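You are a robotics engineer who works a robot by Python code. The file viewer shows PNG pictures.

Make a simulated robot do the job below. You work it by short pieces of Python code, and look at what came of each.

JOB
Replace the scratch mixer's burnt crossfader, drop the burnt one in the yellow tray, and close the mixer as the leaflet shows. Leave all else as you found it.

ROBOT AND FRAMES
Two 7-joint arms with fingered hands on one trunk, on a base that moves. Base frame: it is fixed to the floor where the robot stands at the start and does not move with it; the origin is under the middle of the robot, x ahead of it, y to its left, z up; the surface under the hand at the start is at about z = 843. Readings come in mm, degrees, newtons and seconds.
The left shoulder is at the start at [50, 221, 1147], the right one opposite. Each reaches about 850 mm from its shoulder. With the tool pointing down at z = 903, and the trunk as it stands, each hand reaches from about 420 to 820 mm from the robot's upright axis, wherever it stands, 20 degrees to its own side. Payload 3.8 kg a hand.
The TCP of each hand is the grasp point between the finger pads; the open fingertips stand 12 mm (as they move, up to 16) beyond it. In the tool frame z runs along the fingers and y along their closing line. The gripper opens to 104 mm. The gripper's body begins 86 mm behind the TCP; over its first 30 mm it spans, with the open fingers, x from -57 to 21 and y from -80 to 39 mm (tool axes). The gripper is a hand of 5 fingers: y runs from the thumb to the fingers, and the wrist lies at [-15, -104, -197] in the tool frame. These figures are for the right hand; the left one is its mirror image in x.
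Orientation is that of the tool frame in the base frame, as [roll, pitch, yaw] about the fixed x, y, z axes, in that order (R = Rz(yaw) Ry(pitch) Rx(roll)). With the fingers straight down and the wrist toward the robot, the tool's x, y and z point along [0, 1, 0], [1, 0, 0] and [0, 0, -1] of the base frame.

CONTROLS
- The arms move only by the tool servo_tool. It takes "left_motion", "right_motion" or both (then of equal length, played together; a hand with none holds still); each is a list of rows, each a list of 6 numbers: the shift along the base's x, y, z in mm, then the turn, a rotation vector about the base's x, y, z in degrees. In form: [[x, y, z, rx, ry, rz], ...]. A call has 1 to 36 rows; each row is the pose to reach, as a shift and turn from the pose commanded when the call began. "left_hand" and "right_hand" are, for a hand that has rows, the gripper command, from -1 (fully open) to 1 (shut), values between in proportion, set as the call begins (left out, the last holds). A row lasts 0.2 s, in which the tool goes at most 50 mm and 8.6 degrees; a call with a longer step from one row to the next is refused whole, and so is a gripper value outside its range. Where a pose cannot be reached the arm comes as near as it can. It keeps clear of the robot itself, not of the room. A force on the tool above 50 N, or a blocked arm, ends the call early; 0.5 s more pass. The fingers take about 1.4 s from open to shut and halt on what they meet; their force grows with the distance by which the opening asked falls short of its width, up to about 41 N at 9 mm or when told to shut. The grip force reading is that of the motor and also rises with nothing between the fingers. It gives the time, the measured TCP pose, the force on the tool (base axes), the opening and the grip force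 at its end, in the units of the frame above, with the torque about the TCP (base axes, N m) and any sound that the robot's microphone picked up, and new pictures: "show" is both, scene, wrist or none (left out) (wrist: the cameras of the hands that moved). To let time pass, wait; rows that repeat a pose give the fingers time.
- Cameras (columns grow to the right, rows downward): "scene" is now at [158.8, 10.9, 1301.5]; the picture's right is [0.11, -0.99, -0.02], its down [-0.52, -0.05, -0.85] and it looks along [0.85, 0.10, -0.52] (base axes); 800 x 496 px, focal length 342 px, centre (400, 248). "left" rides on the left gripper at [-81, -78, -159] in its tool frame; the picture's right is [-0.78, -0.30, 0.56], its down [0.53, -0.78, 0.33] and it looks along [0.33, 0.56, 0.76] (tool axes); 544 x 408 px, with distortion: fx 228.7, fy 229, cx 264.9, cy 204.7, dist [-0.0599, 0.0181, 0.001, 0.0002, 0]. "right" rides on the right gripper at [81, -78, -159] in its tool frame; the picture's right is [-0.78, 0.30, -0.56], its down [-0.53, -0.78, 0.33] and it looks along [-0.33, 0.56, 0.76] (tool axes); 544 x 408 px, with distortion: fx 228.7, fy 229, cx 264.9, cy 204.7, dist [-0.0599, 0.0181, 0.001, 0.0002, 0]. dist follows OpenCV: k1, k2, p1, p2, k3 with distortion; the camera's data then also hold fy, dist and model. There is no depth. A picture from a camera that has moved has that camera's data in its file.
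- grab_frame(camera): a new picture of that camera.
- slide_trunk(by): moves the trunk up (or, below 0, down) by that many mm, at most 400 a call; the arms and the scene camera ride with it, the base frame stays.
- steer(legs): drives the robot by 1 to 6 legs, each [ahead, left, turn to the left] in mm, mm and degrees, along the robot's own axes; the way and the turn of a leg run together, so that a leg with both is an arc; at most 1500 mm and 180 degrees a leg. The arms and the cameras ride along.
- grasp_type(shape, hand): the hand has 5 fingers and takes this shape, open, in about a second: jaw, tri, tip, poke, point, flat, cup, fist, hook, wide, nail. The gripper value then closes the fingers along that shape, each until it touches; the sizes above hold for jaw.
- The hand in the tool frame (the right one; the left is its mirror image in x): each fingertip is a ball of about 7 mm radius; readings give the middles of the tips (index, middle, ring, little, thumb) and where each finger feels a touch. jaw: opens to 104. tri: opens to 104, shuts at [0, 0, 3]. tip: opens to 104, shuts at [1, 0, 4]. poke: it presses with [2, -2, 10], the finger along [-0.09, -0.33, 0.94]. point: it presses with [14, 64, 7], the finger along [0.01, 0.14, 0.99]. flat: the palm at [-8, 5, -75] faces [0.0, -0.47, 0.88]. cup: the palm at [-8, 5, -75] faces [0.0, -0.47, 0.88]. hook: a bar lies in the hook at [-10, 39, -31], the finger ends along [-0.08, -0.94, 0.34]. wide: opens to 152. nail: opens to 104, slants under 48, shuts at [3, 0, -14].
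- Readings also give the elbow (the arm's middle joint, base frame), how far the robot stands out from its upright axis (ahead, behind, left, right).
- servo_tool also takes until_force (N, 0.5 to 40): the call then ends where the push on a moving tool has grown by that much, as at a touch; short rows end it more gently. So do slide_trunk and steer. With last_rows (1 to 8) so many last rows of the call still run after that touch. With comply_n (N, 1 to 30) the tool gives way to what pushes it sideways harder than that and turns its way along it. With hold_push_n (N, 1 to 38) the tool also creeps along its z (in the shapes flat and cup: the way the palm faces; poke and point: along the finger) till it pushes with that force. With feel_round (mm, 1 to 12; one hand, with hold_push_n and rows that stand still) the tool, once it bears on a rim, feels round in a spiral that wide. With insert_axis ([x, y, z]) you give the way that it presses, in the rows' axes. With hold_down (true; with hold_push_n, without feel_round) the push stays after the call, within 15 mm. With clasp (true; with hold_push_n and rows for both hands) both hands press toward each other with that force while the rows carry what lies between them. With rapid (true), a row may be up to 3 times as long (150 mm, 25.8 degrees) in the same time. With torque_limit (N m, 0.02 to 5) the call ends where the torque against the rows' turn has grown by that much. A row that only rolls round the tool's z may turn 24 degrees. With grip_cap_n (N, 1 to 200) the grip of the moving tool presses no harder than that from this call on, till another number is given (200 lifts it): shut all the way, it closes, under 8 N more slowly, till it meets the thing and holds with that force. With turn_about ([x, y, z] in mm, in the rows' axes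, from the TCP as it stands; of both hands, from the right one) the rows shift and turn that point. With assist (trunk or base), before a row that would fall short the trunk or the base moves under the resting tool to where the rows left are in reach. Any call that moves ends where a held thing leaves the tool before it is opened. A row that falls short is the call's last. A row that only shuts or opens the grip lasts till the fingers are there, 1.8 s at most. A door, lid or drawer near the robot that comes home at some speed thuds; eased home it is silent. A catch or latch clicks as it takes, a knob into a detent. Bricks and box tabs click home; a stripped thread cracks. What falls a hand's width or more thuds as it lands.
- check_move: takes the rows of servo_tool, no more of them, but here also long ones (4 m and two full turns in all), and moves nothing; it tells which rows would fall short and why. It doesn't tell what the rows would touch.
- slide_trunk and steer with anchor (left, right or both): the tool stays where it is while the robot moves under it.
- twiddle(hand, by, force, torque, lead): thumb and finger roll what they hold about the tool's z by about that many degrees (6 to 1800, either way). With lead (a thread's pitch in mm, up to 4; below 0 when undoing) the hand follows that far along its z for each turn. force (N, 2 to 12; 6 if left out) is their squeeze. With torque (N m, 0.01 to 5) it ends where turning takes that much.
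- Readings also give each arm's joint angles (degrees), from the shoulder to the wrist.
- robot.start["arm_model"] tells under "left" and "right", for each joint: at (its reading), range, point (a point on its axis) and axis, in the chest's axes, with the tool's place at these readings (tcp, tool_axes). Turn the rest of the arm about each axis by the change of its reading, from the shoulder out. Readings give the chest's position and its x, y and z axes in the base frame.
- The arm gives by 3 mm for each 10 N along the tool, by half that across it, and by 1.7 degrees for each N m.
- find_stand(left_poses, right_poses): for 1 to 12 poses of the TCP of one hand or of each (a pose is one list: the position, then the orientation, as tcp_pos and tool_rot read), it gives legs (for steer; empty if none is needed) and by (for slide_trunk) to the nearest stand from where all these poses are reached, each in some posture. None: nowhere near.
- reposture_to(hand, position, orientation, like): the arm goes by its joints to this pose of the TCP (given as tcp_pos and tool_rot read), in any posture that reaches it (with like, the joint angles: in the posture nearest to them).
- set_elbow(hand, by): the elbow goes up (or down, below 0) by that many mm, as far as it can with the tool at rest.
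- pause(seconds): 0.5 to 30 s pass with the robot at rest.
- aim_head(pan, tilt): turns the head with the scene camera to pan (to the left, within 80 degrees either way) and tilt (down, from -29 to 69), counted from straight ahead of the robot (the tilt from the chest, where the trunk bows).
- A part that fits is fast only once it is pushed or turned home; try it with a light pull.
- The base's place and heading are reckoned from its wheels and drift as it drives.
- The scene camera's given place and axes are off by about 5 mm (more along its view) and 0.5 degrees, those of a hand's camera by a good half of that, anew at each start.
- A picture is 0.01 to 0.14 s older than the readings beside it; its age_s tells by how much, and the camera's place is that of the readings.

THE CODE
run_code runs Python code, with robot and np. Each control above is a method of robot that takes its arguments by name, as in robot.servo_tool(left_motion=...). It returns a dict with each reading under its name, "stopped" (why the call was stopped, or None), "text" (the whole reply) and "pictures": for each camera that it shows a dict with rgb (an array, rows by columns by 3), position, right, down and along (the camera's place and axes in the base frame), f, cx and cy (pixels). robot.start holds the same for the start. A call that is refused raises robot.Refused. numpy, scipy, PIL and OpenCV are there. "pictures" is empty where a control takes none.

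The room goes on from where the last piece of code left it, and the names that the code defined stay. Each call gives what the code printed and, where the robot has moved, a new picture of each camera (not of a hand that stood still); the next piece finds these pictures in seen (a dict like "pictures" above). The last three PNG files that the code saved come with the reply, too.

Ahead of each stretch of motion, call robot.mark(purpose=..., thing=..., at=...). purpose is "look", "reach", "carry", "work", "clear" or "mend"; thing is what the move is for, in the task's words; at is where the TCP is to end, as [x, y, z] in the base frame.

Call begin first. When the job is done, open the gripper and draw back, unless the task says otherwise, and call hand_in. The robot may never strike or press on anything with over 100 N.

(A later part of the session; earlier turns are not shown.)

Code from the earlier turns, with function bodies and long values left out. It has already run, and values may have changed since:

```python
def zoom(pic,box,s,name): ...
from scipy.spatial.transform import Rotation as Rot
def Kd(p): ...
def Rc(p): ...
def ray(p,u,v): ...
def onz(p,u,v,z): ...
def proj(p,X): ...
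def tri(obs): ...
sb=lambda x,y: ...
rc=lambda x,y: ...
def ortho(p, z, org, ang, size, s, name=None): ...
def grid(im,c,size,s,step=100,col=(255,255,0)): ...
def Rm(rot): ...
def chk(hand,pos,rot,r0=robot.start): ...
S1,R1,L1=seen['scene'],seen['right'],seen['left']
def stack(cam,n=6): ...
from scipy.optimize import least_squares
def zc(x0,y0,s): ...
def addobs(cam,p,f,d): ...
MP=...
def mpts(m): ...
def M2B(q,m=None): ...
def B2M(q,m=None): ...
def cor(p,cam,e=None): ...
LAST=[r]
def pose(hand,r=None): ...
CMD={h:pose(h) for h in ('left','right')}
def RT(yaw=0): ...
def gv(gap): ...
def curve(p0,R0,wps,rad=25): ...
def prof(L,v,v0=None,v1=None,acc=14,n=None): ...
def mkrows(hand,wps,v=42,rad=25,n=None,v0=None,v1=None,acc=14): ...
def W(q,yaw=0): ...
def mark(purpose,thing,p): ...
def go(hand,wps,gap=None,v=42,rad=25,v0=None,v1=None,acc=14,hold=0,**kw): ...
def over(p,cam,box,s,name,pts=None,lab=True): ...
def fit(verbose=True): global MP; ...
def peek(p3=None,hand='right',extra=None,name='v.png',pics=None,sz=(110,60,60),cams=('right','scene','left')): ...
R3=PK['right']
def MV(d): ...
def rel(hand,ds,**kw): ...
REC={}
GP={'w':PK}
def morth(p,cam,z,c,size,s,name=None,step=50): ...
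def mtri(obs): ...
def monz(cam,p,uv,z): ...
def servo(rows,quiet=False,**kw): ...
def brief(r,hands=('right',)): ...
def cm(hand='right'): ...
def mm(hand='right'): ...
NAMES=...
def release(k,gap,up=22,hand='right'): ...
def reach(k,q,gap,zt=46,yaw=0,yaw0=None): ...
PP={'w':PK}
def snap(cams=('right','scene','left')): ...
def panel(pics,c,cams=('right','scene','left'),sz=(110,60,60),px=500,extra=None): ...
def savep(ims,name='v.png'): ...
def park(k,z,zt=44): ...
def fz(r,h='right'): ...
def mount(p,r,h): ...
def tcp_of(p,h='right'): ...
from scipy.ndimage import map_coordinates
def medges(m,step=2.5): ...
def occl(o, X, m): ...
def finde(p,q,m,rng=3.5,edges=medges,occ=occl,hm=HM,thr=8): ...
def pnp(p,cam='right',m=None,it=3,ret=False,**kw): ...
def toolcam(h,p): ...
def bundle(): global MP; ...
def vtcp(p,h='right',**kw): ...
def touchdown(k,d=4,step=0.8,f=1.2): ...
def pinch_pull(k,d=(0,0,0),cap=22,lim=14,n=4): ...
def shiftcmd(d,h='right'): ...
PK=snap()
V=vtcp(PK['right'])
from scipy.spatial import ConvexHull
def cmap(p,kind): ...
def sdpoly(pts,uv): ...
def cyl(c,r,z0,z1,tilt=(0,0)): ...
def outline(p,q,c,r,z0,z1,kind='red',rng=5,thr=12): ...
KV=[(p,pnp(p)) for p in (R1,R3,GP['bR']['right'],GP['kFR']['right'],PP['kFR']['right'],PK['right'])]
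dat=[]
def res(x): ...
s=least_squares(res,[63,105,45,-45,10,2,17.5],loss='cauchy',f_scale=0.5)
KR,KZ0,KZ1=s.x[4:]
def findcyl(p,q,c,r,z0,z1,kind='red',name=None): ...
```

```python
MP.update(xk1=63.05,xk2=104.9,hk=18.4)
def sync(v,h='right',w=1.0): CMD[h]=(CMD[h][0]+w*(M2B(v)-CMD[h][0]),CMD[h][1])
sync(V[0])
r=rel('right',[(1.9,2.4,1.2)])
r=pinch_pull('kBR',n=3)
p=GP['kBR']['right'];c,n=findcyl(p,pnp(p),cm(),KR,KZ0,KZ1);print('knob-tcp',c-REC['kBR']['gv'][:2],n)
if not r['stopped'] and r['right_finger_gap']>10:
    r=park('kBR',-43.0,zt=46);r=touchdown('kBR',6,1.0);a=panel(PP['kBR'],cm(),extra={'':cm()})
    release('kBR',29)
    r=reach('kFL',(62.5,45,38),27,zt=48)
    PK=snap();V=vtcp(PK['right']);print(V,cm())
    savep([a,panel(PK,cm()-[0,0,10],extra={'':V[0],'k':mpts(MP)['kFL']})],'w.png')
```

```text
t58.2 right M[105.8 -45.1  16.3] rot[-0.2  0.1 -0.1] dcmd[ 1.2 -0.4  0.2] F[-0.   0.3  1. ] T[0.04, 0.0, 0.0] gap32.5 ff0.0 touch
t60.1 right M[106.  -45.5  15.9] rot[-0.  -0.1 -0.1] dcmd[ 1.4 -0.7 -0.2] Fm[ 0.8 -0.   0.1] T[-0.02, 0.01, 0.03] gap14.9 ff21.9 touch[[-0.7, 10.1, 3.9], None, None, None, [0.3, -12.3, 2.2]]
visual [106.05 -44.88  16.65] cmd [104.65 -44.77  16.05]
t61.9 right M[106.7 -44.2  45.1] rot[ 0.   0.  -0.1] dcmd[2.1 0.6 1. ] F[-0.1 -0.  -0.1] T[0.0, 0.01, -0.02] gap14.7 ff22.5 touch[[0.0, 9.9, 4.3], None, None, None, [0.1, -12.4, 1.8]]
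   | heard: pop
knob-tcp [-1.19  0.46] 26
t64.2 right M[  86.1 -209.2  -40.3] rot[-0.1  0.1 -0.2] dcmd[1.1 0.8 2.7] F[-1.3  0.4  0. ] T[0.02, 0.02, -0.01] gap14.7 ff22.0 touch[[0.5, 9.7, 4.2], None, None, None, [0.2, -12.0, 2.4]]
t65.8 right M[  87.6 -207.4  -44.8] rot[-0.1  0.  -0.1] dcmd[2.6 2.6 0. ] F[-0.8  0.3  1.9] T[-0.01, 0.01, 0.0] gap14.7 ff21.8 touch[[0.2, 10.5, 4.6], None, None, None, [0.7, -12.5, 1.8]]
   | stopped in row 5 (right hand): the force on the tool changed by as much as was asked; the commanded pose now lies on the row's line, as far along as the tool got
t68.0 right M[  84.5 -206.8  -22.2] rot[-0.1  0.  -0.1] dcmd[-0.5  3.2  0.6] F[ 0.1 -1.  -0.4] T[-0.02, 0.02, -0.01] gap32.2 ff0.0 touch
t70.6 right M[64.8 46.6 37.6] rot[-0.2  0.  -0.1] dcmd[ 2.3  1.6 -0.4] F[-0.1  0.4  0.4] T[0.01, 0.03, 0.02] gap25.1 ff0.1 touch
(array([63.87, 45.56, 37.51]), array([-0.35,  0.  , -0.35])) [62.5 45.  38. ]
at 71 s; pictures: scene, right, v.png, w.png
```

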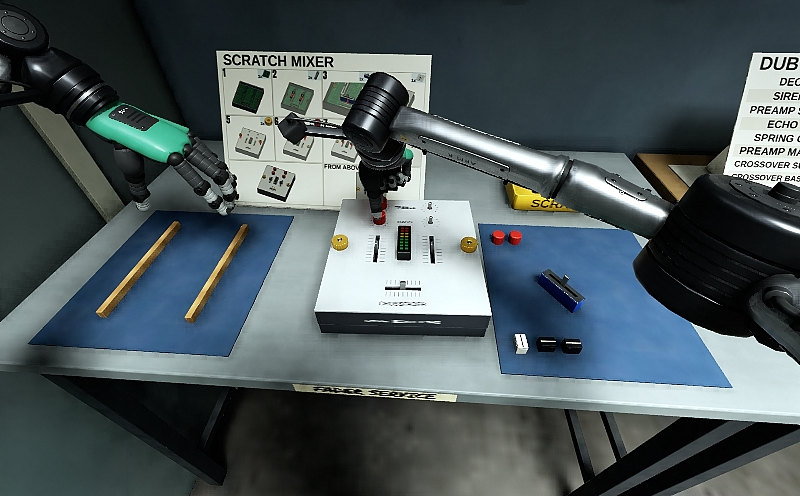

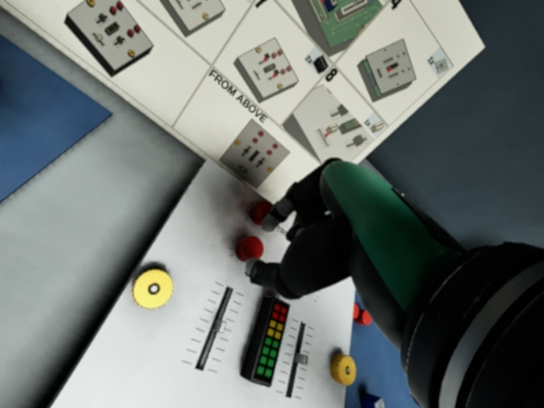

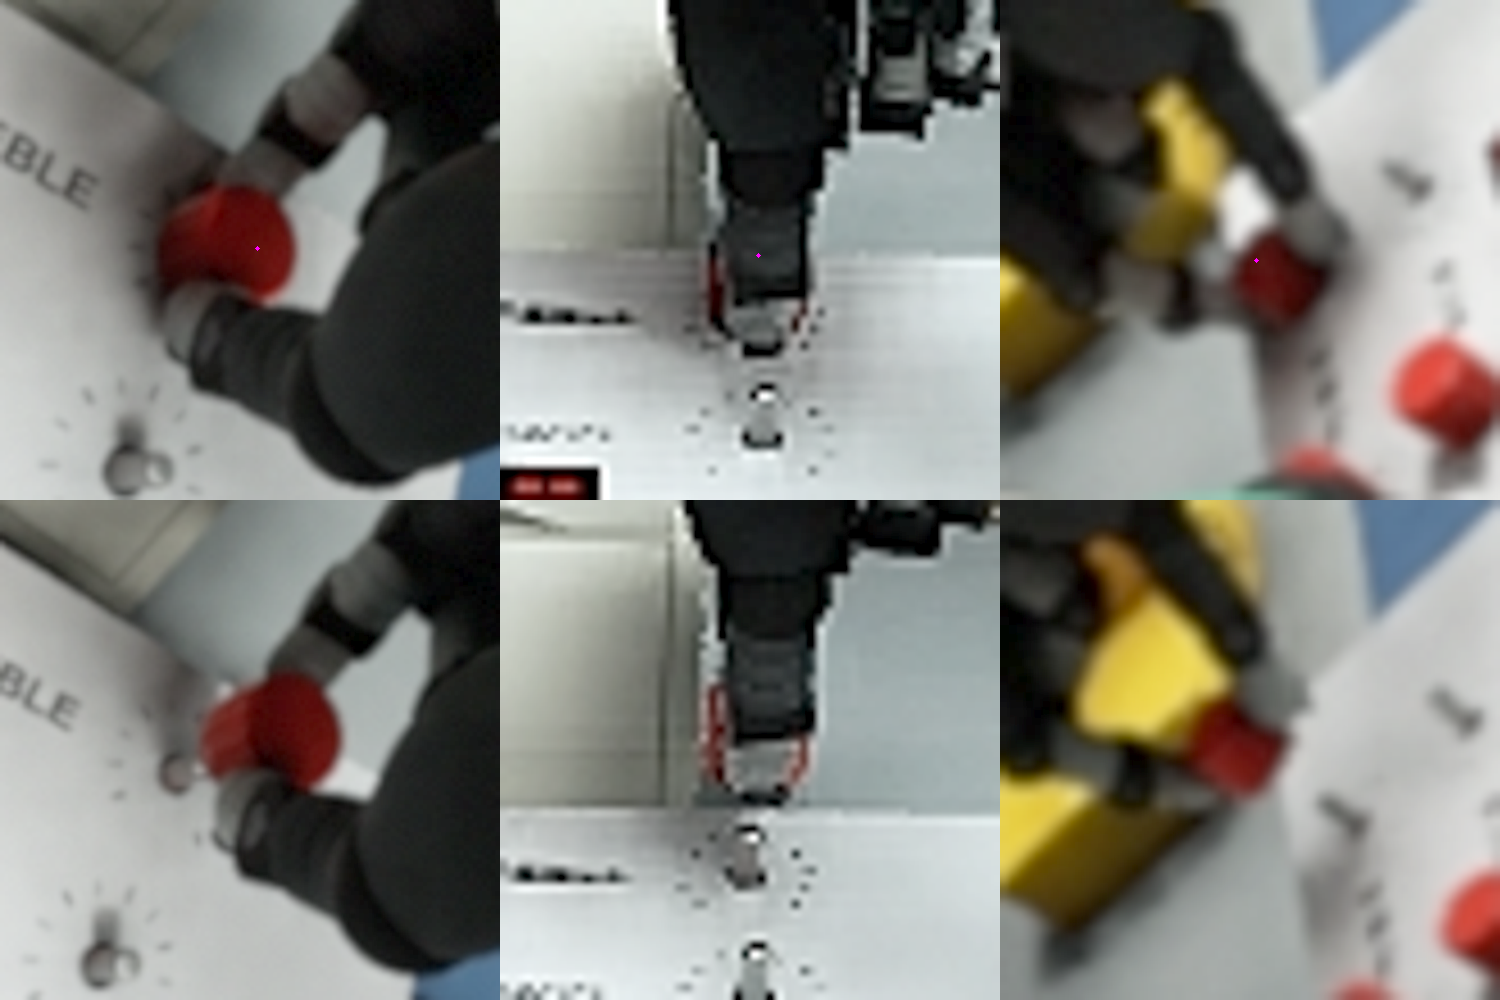

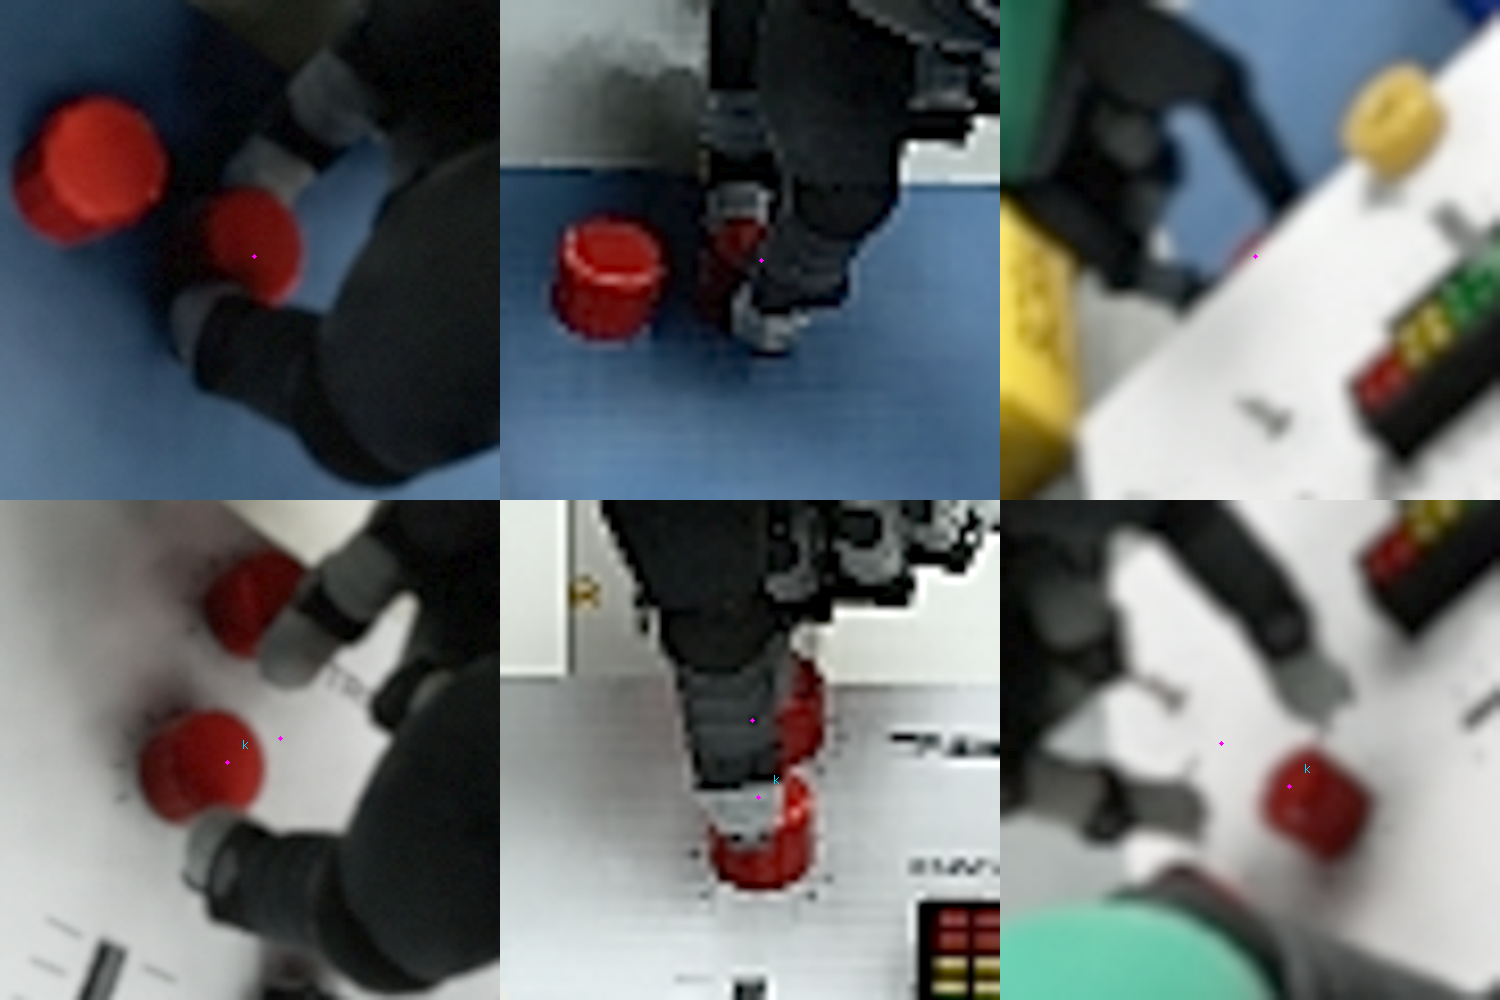

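```python
LEAF=PK['right']
def descend(k,q,v=12):
    mark("reach",NAMES.get(k,k),M2B(q));return go('right',[(M2B(q),CMD['right'][1])],v=v,v0=6,v1=3,acc=6)
sync(V[0])
r=descend('kFL',(62.4,44.8,16.5))
if abs(fz(r))<4:
  r=pinch_pull('kFL',n=3)
  p=GP['kFL']['right'];c,n=findcyl(p,pnp(p),cm(),KR,KZ0,KZ1);print('knob-tcp',c-REC['kFL']['gv'][:2],n)
  if not r['stopped'] and r['right_finger_gap']>10:
    sync(REC['kFL']['gv']+[0,0,28],w=0.7)
    r=park('kFL',-43.0,zt=46);r=touchdown('kFL',6,1.0);a=panel(PP['kFL'],cm(),extra={'':cm()})
    release('kFL',29)
    r=reach('kBL',(104.5,45,38),29,zt=48)
    PK=snap();V=vtcp(PK['right']);print(V,cm())
    savep([a,panel(PK,cm()-[0,0,10],extra={'':V[0],'k':mpts(MP)['kBL']})],'w.png')
```

```text
t71.7 right M[61.7 46.8 16.5] rot[-0.1  0.  -0.1] dcmd[-0.7  2.  -0. ] F[-0.7  0.3  0.2] T[-0.01, -0.05, -0.01] gap25.1 ff0.0 touch[[1.1, 32.0, -3.5], None, None, None, None]
t73.4 right M[62.8 45.1 16.3] rot[-0.2 -0.1 -0.2] dcmd[ 0.4  0.3 -0.2] Fm[ 0.3 -0.8  0.1] T[-0.11, -0.06, -0.01] gap14.3 ff22.3 touch[[1.3, 11.2, 4.3], None, None, None, [0.2, -10.3, 1.7]]
visual [63.02 43.6  16.27] cmd [62.4 44.8 16.5]
t75.2 right M[61.8 44.6 45.4] rot[-0.1  0.  -0.1] dcmd[-0.6 -0.2  0.9] F[ 0.6 -0.2 -0.3] T[-0.01, 0.0, 0.03] gap13.5 ff21.9 touch[[1.8, 10.5, 4.6], None, None, None, [1.1, -10.6, 1.6]]
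   | heard: pop
knob-tcp [-0.11  2.07] 25
t78.3 right M[  81.  -243.8  -40.9] rot[-0.1  0.  -0.1] dcmd[-4.   1.2  2.1] F[-1.1 -0.3  0.2] T[-0.02, 0.01, -0.02] gap13.5 ff21.7 touch[[1.8, 10.9, 4.2], None, None, None, [3.4, -9.8, 3.7]]
t79.7 right M[  84.8 -242.8  -44.6] rot[-0.1  0.  -0.1] dcmd[-0.2  2.2  0. ] F[-0.1  0.6 -0.4] T[0.05, 0.01, -0.04] gap13.6 ff22.1 touch[[2.5, 10.6, 4.1], None, None, None, [3.3, -11.2, 1.9]]
   | stopped in row 5 (right hand): the force on the tool changed by as much as was asked; the commanded pose now lies on the row's line, as far along as the tool got
t81.9 right M[  82.1 -242.4  -22.7] rot[-0.1  0.  -0.1] dcmd[-2.9  2.6 -0.1] F[-0.6 -0.6  0.1] T[0.0, 0.02, 0.0] gap28.4 ff0.0 touch
t84.7 right M[103.6  49.5  37.8] rot[-0.1  0.  -0.2] dcmd[-0.9  4.5 -0.2] F[-0.5 -0.1 -0.4] T[0.01, -0.02, 0.0] gap28.4 ff0.0 touch
(array([103.55,  47.47,  38.25]), array([-0.23, -0.02, -0.34])) [104.5  45.   38. ]
at 85 s; pictures: scene, right, v.png, w.png
```

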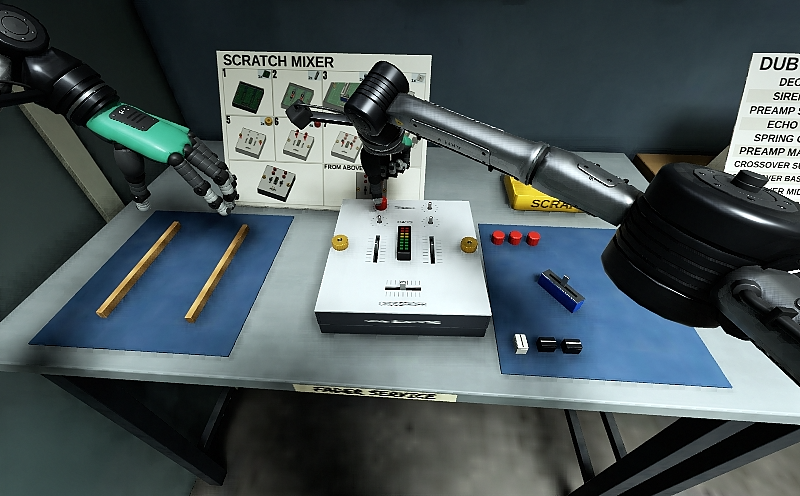

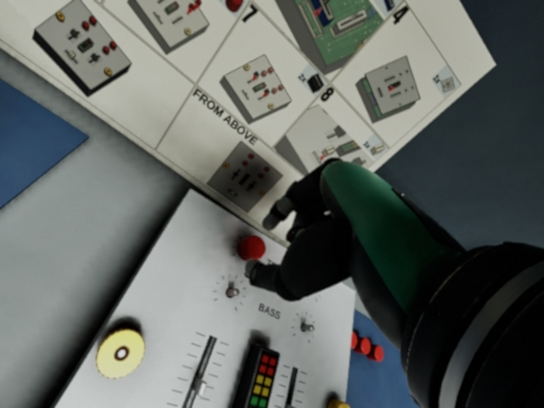

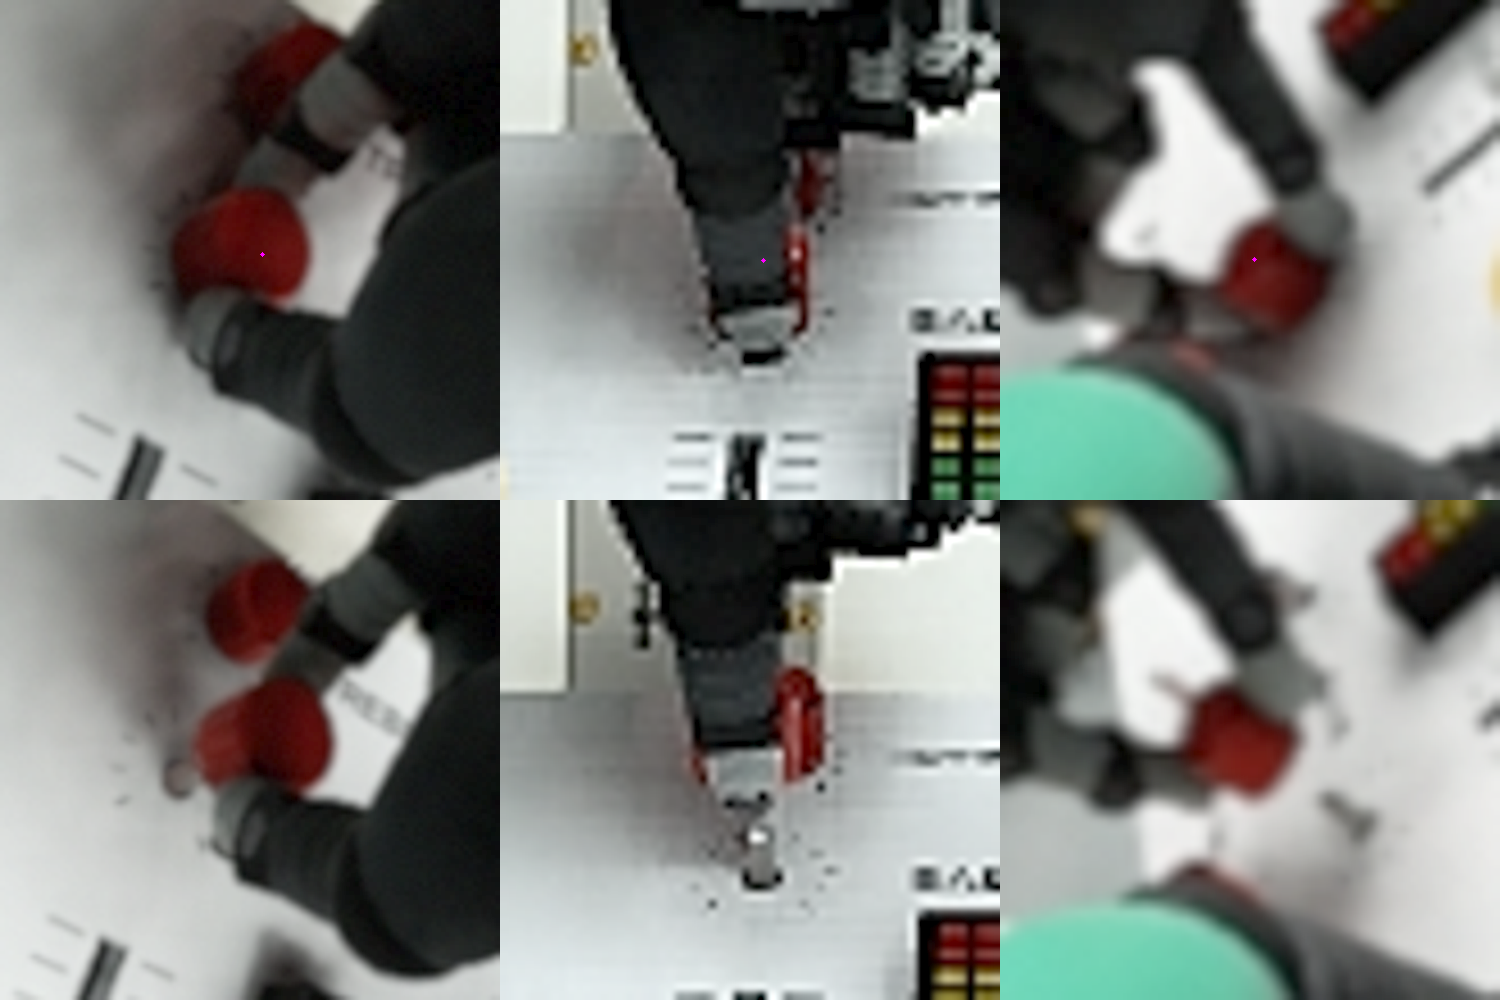

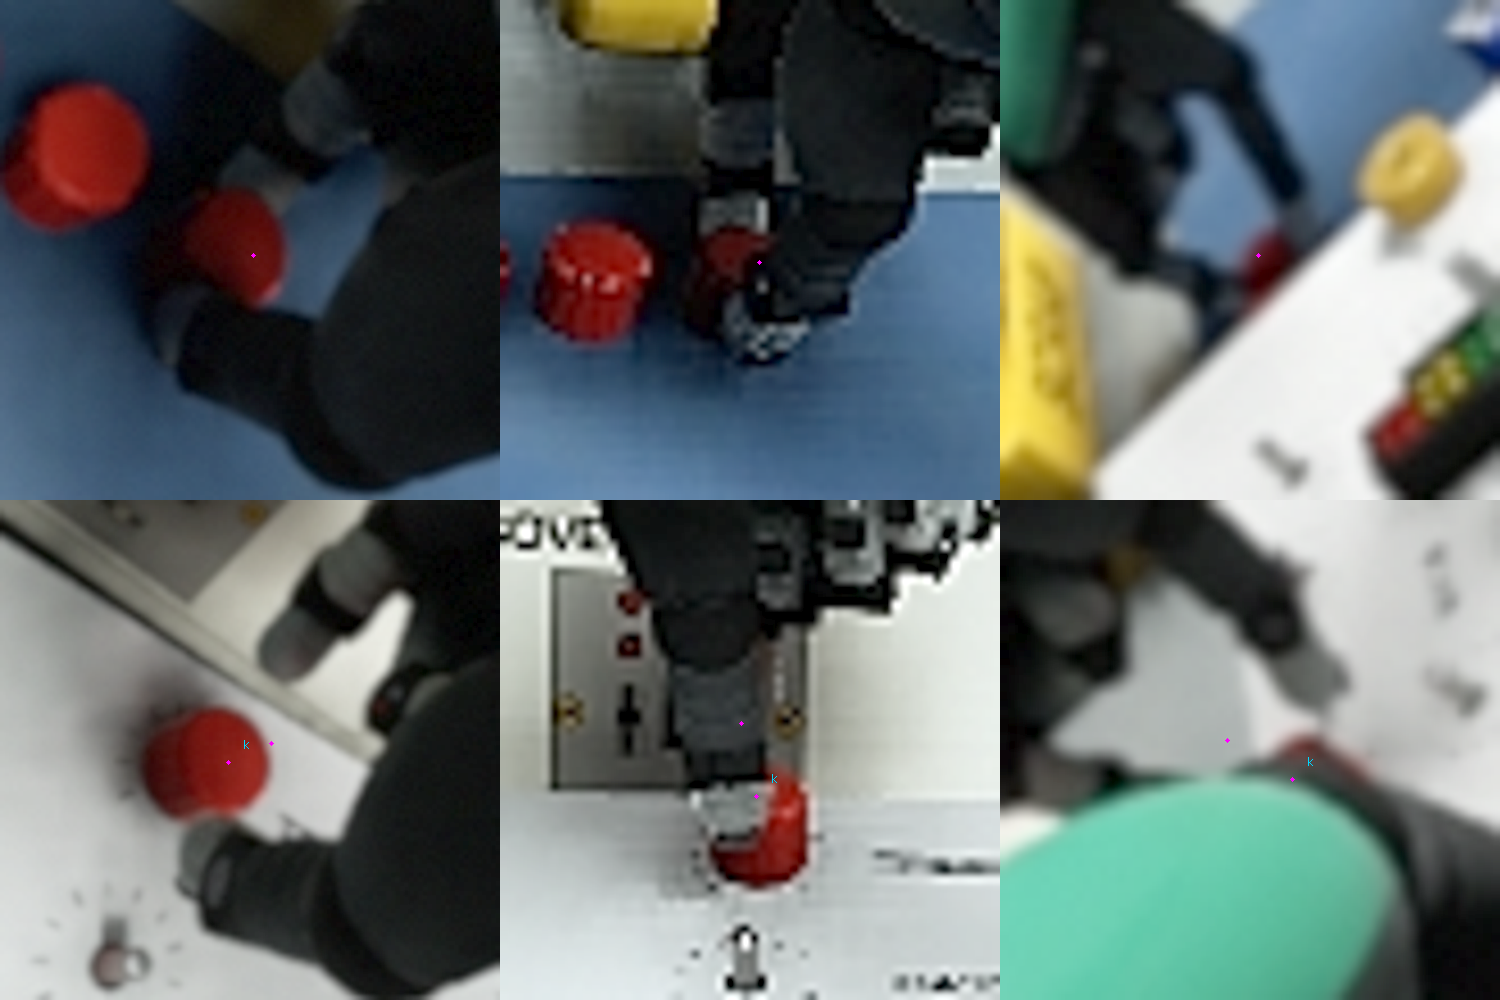

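```python
sync(V[0])
r=descend('kBL',(104.7,45.0,16.5))
PK=snap();V=vtcp(PK['right']);p=PK['right'];c,n=findcyl(p,pnp(p),cm(),KR,KZ0,KZ1);d=c-V[0][:2]-[0,0.8];print(V,d,n)
if abs(fz(r))<4 and abs(d[1])<2:
  sync(V[0])
  r=pinch_pull('kBL',(0,float(d[1]),0),cap=18,n=4)
  p=GP['kBL']['right'];c,n=findcyl(p,pnp(p),cm(),KR,KZ0,KZ1);print('knob-tcp',c-REC['kBL']['gv'][:2],n)
  if not r['stopped'] and r['right_finger_gap']>10:
    r=park('kBL',-43.0,zt=46);r=touchdown('kBL',6,1.0);a=panel(PP['kBL'],cm(),extra={'':cm()})
    release('kBL',29)
    r=reach('nR',(0,-104,36),38,zt=44)
    PK=snap();V=vtcp(PK['right']);print(V,cm())
    savep([a,panel(PK,cm()-[0,0,10],extra={'':V[0],'k':mpts(MP)['nR']})],'w.png')
```

```text
t85.6 right M[103.2  45.2  16.3] rot[ 0.   0.  -0.1] dcmd[-1.5  0.2 -0.2] F[-0.1  0.3 -0.3] T[0.0, -0.03, -0.03] gap28.4 ff0.0 touch
(array([104.82,  44.45,  16.89]), array([-0.13, -0.05, -0.34])) [-0.16  0.31] 34
t87.3 right M[104.7  42.9  15.4] rot[-0.1  0.  -0.3] dcmd[-0.1 -1.9 -1.5] Fm[ 1.2 -2.2  0. ] T[-0.04, -0.02, -0.05] gap15.4 ff18.0 touch[[4.2, 10.4, 4.0], None, None, None, [0.8, -11.3, 2.7]]
visual [105.6   42.19  16.44] cmd [104.82  44.76  16.89]
t89.2 right M[104.   44.9  44.8] rot[-0.1 -0.1 -0.1] dcmd[-0.8  0.1 -0.1] F[-0.6  0.2  0.6] T[0.02, 0.03, -0.03] gap14.6 ff17.5 touch[[0.7, 9.9, 4.0], None, None, None, [3.0, -10.6, 2.3]]
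   | heard: pop
knob-tcp [-0.82  3.39] 31
t92.2 right M[  85.  -281.2  -44.6] rot[-0.1  0.  -0.1] dcmd[-0.  -1.2 -1.6] F[-1.3  0.1  0.3] T[0.02, 0.0, -0.03] gap14.7 ff18.1 touch[[-0.3, 10.6, 4.2], None, None, None, [-0.5, -11.2, 1.8]]
t93.5 right M[  84.5 -281.1  -44.8] rot[-0.1 -0.1 -0.1] dcmd[-0.5 -1.1  0. ] F[-0.4  0.7  1.4] T[-0.02, 0.01, 0.0] gap14.7 ff18.1 touch[[0.1, 10.0, 4.3], None, None, None, [-0.7, -11.5, 2.0]]
   | stopped in row 4 (right hand): the force on the tool changed by as much as was asked; the commanded pose now lies on the row's line, as far along as the tool got
t95.7 right M[  85.1 -279.9  -23.2] rot[-0.1  0.  -0.2] dcmd[ 0.1  0.1 -0.4] F[ 0.1 -0.2  0. ] T[0.0, 0.02, 0.0] gap31.4 ff0.1 touch
t98.2 right M[  -0.2 -103.1   36.6] rot[-0.1  0.  -0.2] dcmd[-0.2  0.9  0.6] F[ 0.1 -0.3  1.1] T[0.01, 0.01, -0.01] gap38.0 ff0.0 touch
(array([  -1.74, -104.86,   37.47]), array([-0.11, -0.05, -0.33])) [   0. -104.   36.]
at 98 s; pictures: scene, right, v.png, w.png
```

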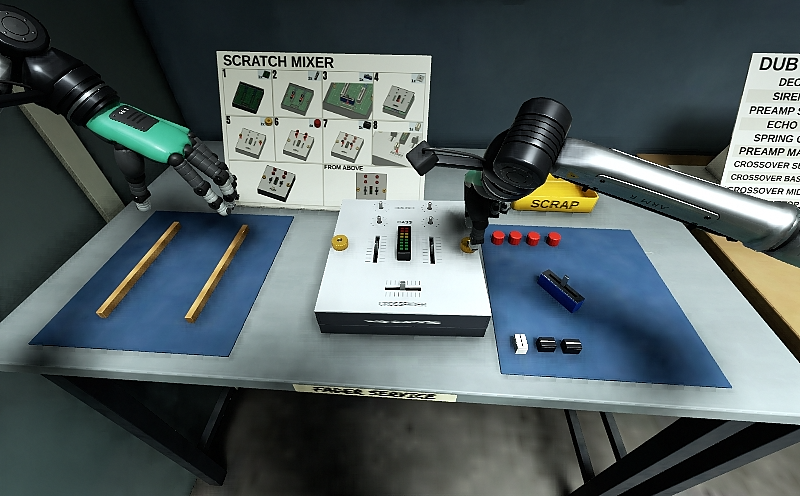

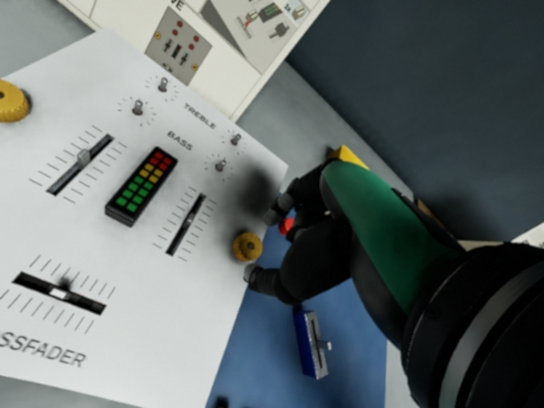

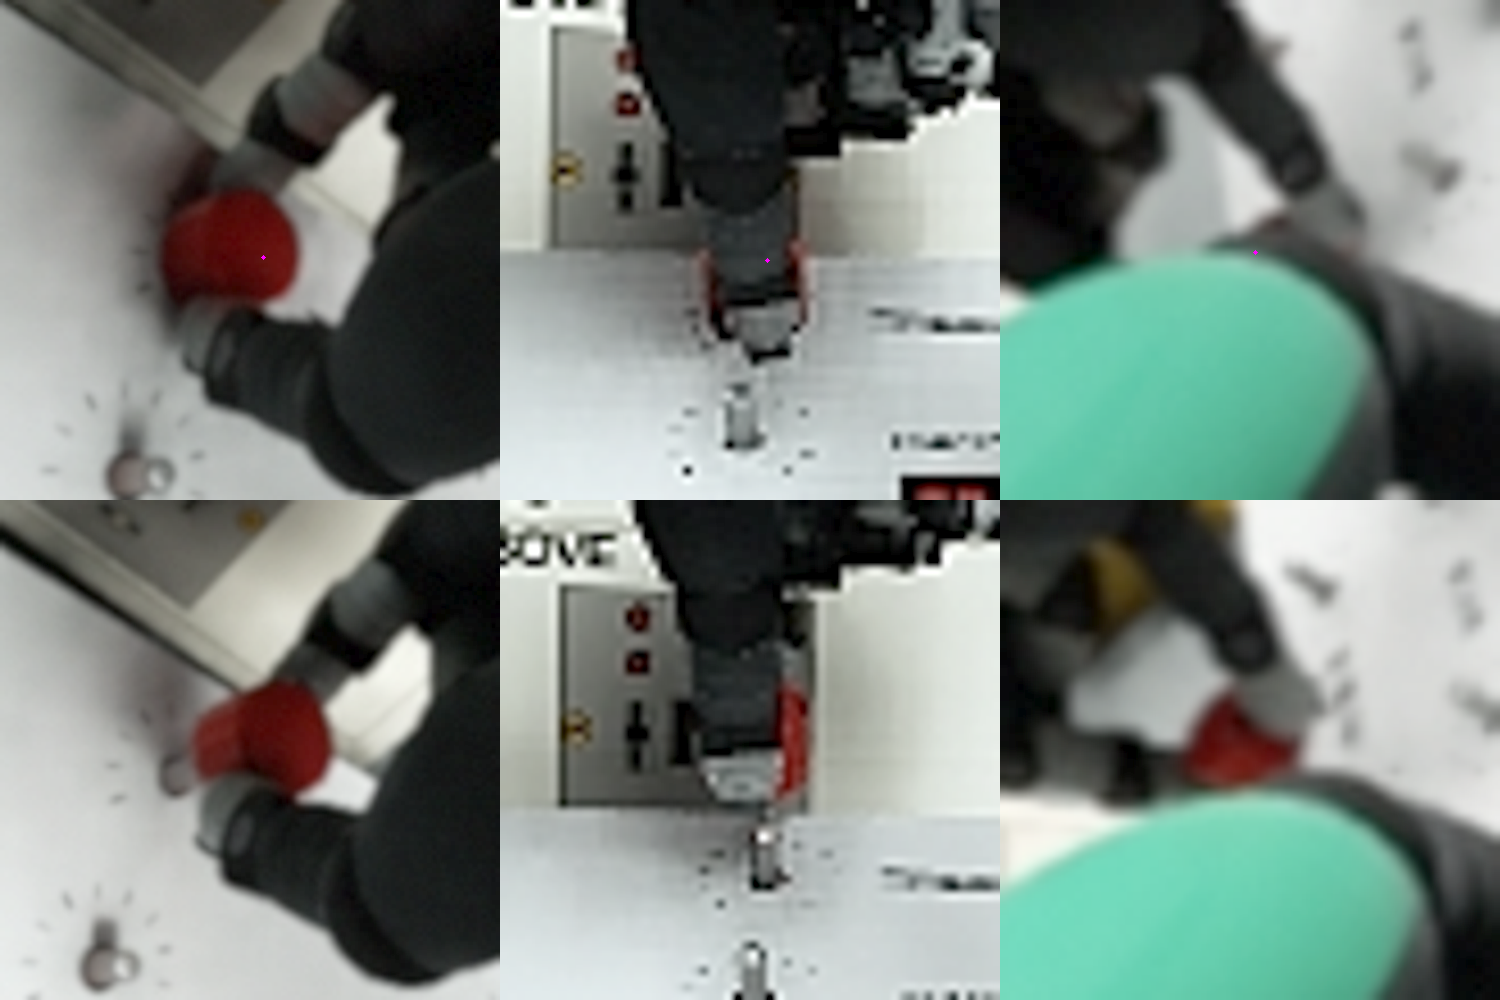

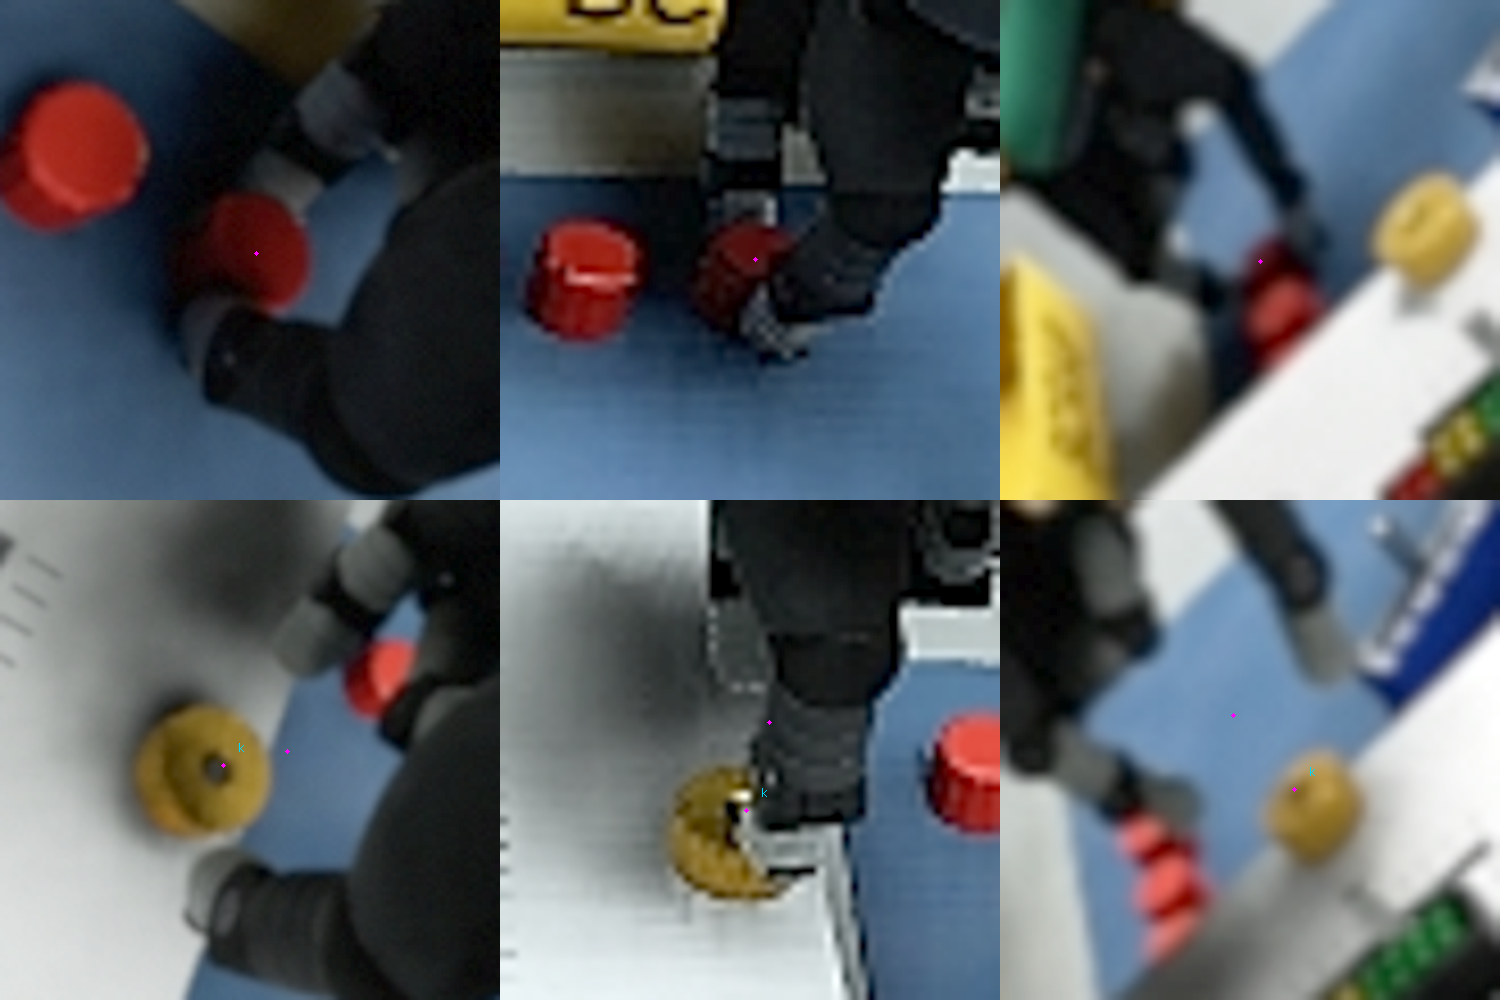

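```python
NV=[(p,pnp(p),ks) for p,ks in ((R1,'LR'),(R3,'L'),(GP['bR']['right'],'L'),(GP['kFR']['right'],'R'),(PP['kFR']['right'],'R'),(PP['w']['right'],'R'),(GP['bL']['right'],'L'),(GP['kBL']['right'],'L'),(GP['kFL']['right'],'L'),(PK['right'],'R'))]
dat=[(q,k,outline(p,q,(0,104 if k=='L' else -104),13,0,12,'gold',6)) for p,q,ks in NV for k in ks]
dat=[d for d in dat if len(d[2])]
def res(x):
    return np.concatenate([sdpoly(o,proj(q,M2B(cyl((x[0],x[1]) if k=='L' else (x[2],x[3]),x[4],x[5],x[6])))) for q,k,o in dat])
s=least_squares(res,[0,104,0,-104,13,0,12],loss='cauchy',f_scale=0.5);print(s.x,np.median(abs(s.fun)))
NR,NZ0,NZ1=s.x[4:]
zoom(PP['kFR']['right'],(40,80,190,380),4,'a.png');zoom(PP['w']['right'],(250,35,320,100),10,'b.png')
```

```text
[   0.28  104.12    0.02 -103.95   12.78    2.19   12.67] 0.31570481791339233
at 98 s; pictures: a.png, b.png
```

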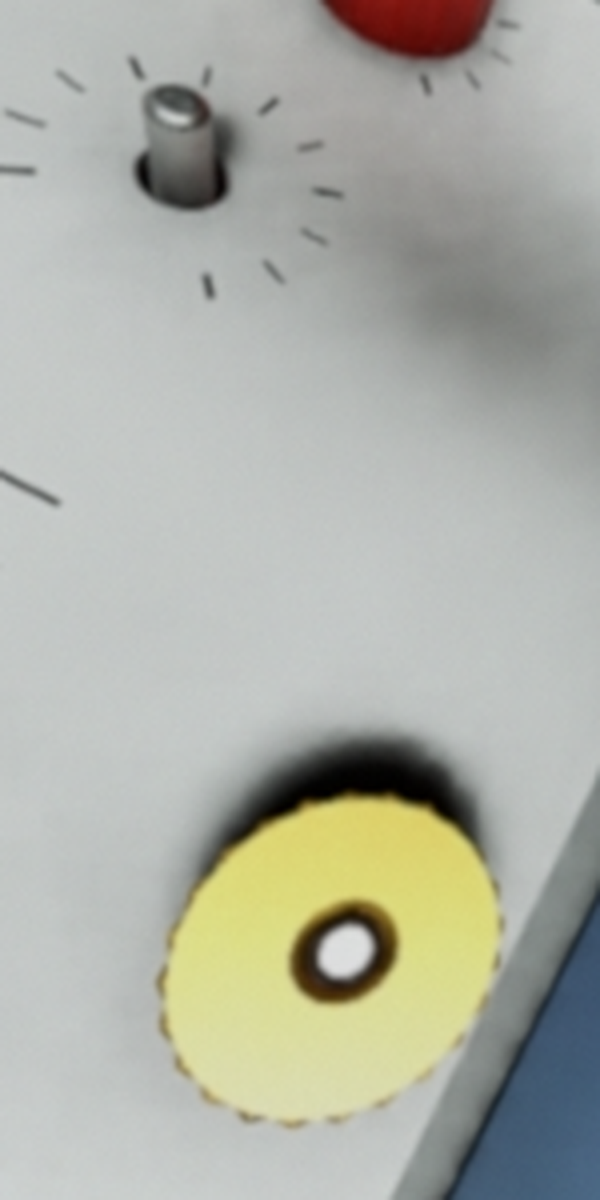

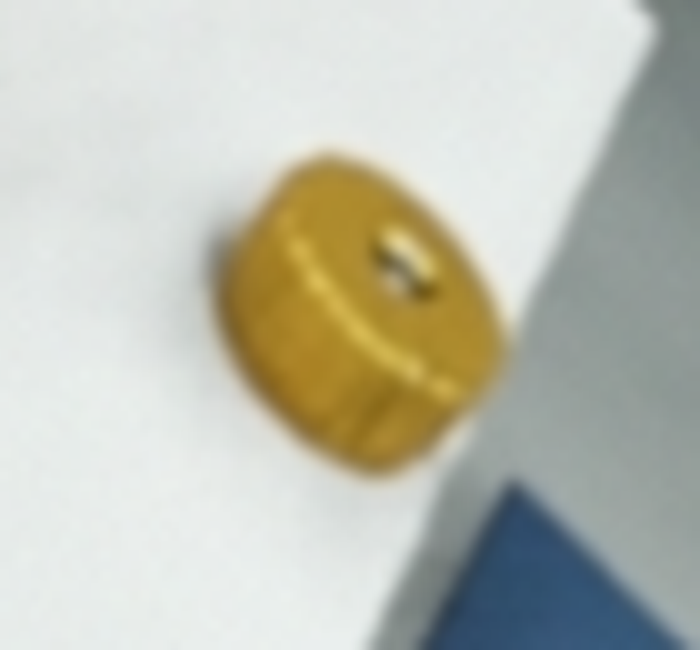

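```python
MP.update(xn=0.1,yn=104.05)
sync(V[0])
r=descend('nR',(0,-104.3,12.8))
PK=snap();V=vtcp(PK['right']);p=PK['right'];c,n=findcyl(p,pnp(p),cm(),NR,NZ0,NZ1,'gold');d=c-V[0][:2];print(V,d,n)
a=panel(PK,cm(),extra={'':V[0]});ims=[a];GP['nR']=PK
if abs(fz(r))<3 and np.abs(d).max()<2:
    sync(V[0]);mark("work",NAMES['nR'],CMD['right'][0]+[0,0,10])
    r=robot.twiddle(hand='right',by=-720,force=8,lead=-1.0);LAST[0]=r;brief(r);print([l for l in r['text'].split('\n') if 'roll' in l])
    PK=snap();V=vtcp(PK['right']);print(V);ims.append(panel(PK,cm(),extra={'':V[0]}))
savep(ims)
```

```text
t99.1 right M[   2.5 -103.5   13.7] rot[ 0.  0. -0.] dcmd[2.5 0.8 0.9] F[ 0.4 -0.4  2.8] T[-0.03, -0.05, -0.01] gap38.0 ff0.0 touch[[3.4, 26.9, 11.9], None, None, None, [3.6, -29.6, 12.3]]
(array([   2.17, -104.47,   13.63]), array([-0.1 , -0.17, -0.26])) [-2.4   0.78] 51
at 99 s; pictures: scene, right, v.png
```

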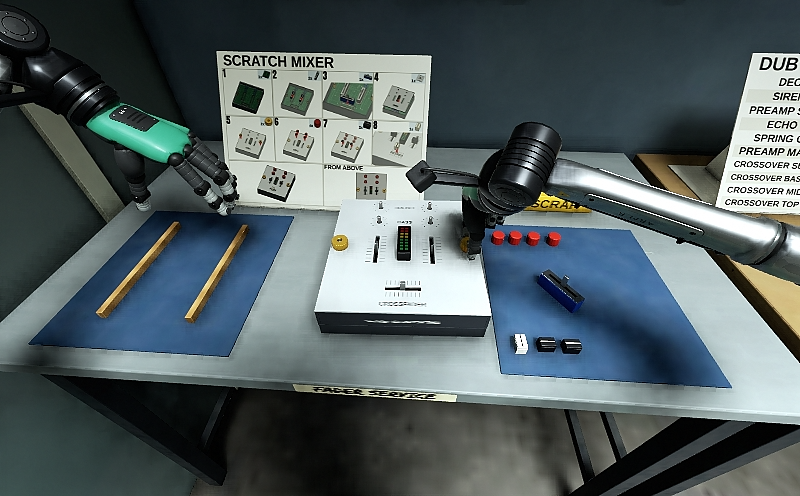

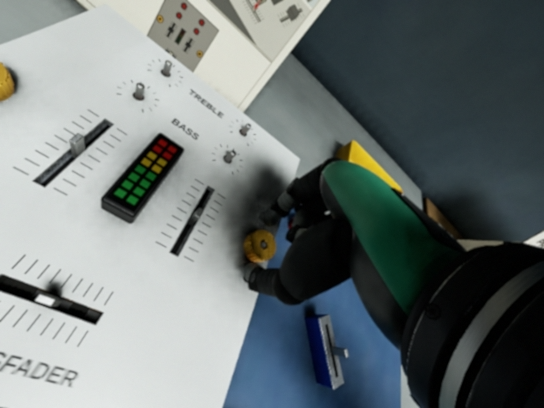

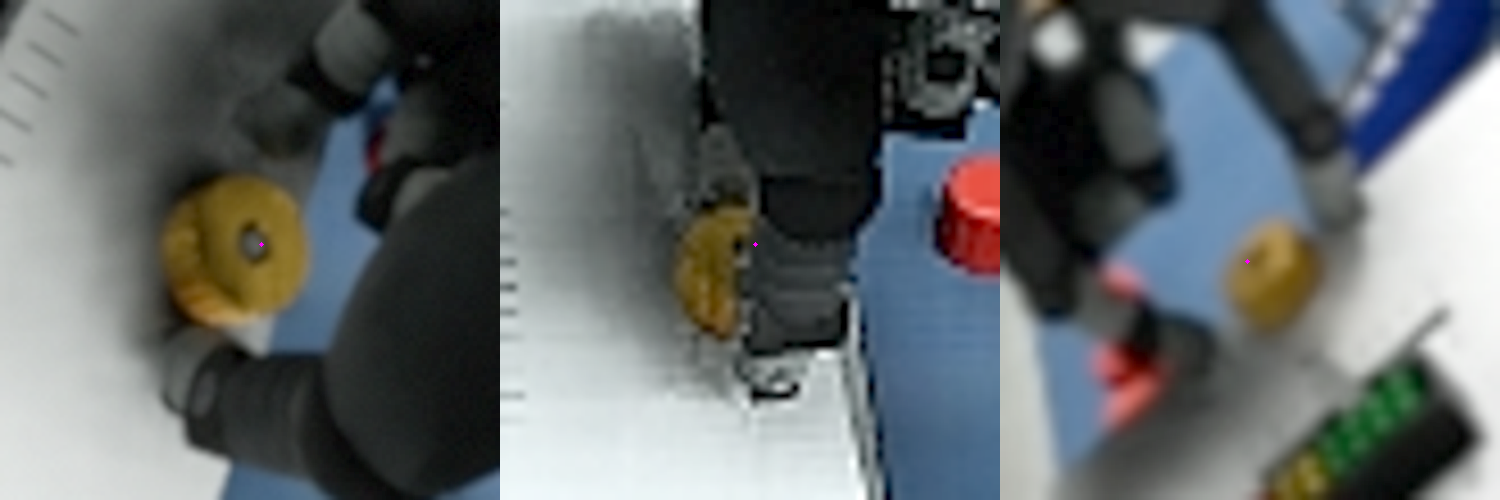

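```python
mark("work",NAMES['nR'],CMD['right'][0]+[0,0,10])
r=rel('right',[(-1.7,0.2,1.5)])
PK=snap();V=vtcp(PK['right']);print(V);ims=[panel(PK,cm(),extra={'':V[0]})];GP['nR']=PK;sync(V[0]);REC['nR']=dict(gv=V[0])
r=robot.twiddle(hand='right',by=-720,force=8,lead=-1.0);LAST[0]=r;print(r['text'])
PK=snap();V=vtcp(PK['right']);print(V);ims.append(panel(PK,cm(),extra={'':V[0]}))
savep(ims)
```

```text
t99.7 right M[   0.8 -103.2   13.4] rot[ 0.1 -0.3 -0.1] dcmd[ 2.5  0.9 -0.9] F[0.4 0.2 4. ] T[-0.05, -0.04, 0.03] gap35.1 ff0.2 touch[[2.2, 28.9, 13.2], None, None, None, None]
(array([   0.39, -103.77,   14.17]), array([-0.05, -0.38, -0.21]))
clock: 171.2
left_tcp_pos: [968.1, 171.7, 993.6]
left_tool_rot: [-179.9, 0.3, -45.1]
left_wrist_force: [0.2, 0.3, 0.1]
left_mean force: [-0.06, 0.09, -0.08]
left_ft_torque: [0.0, 0.0, -0.03]
left_finger_gap: 103.8
left_finger_force: 0.1
left_shape: jaw
left_fingertips: [[-6.1, 57.9, 3.1], [10.5, 59.5, 4.1], [27.3, 60.1, -0.3], [42.7, 56.7, -18.9], [-0.3, -58.9, 1.7]]
left_joint angles: [71.7, 44.8, -32.8, 67.1, 94.2, -107.1, -71.6]
left_elbow: [833.6, 450.2, 1069.6]
right_tcp_pos: [685.4, -136.8, 918.4]
right_tool_rot: [179.5, 1.5, 64.7]
right_wrist_force: [-0.1, -0.2, 0.3]
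right_mean force: [0.05, -0.09, -0.31]
right_ft_torque: [0.0, 0.02, 0.0]
right_finger_gap: 31.3
right_finger_force: 0.0
right_shape: tip
right_fingertips: [[-0.4, 23.1, 3.7], [-8.3, -4.1, -47.6], [-24.9, -7.7, -55.3], [-37.9, -8.8, -62.3], [0.2, -24.0, 2.3]]
right_joint angles: [106.7, 46.7, -105.1, 106.8, -117.2, 54.3, -128.0]
right_elbow: [264.9, -153.2, 1170.1]
trunk travel left (down, up): [-224.0, 232.0]
robot x, y, heading: [361.2, 330.0, -44.2]
stands out: [611.0, 327.0, 484.0, 486.0]
chest position: [367.9, 324.8, 1151.0]
chest axes: [[0.7099, -0.6899, -0.142], [0.6969, 0.7172, 0.0], [0.1018, -0.0989, 0.9899]]
head pan, tilt: [0.1, 35.0]
fingers rolled: -560.0
strokes: 7
(array([  -0.33, -104.18,   17.01]), array([-1.43, -0.88, 19.95]))
at 171 s; pictures: scene, right, v.png
```

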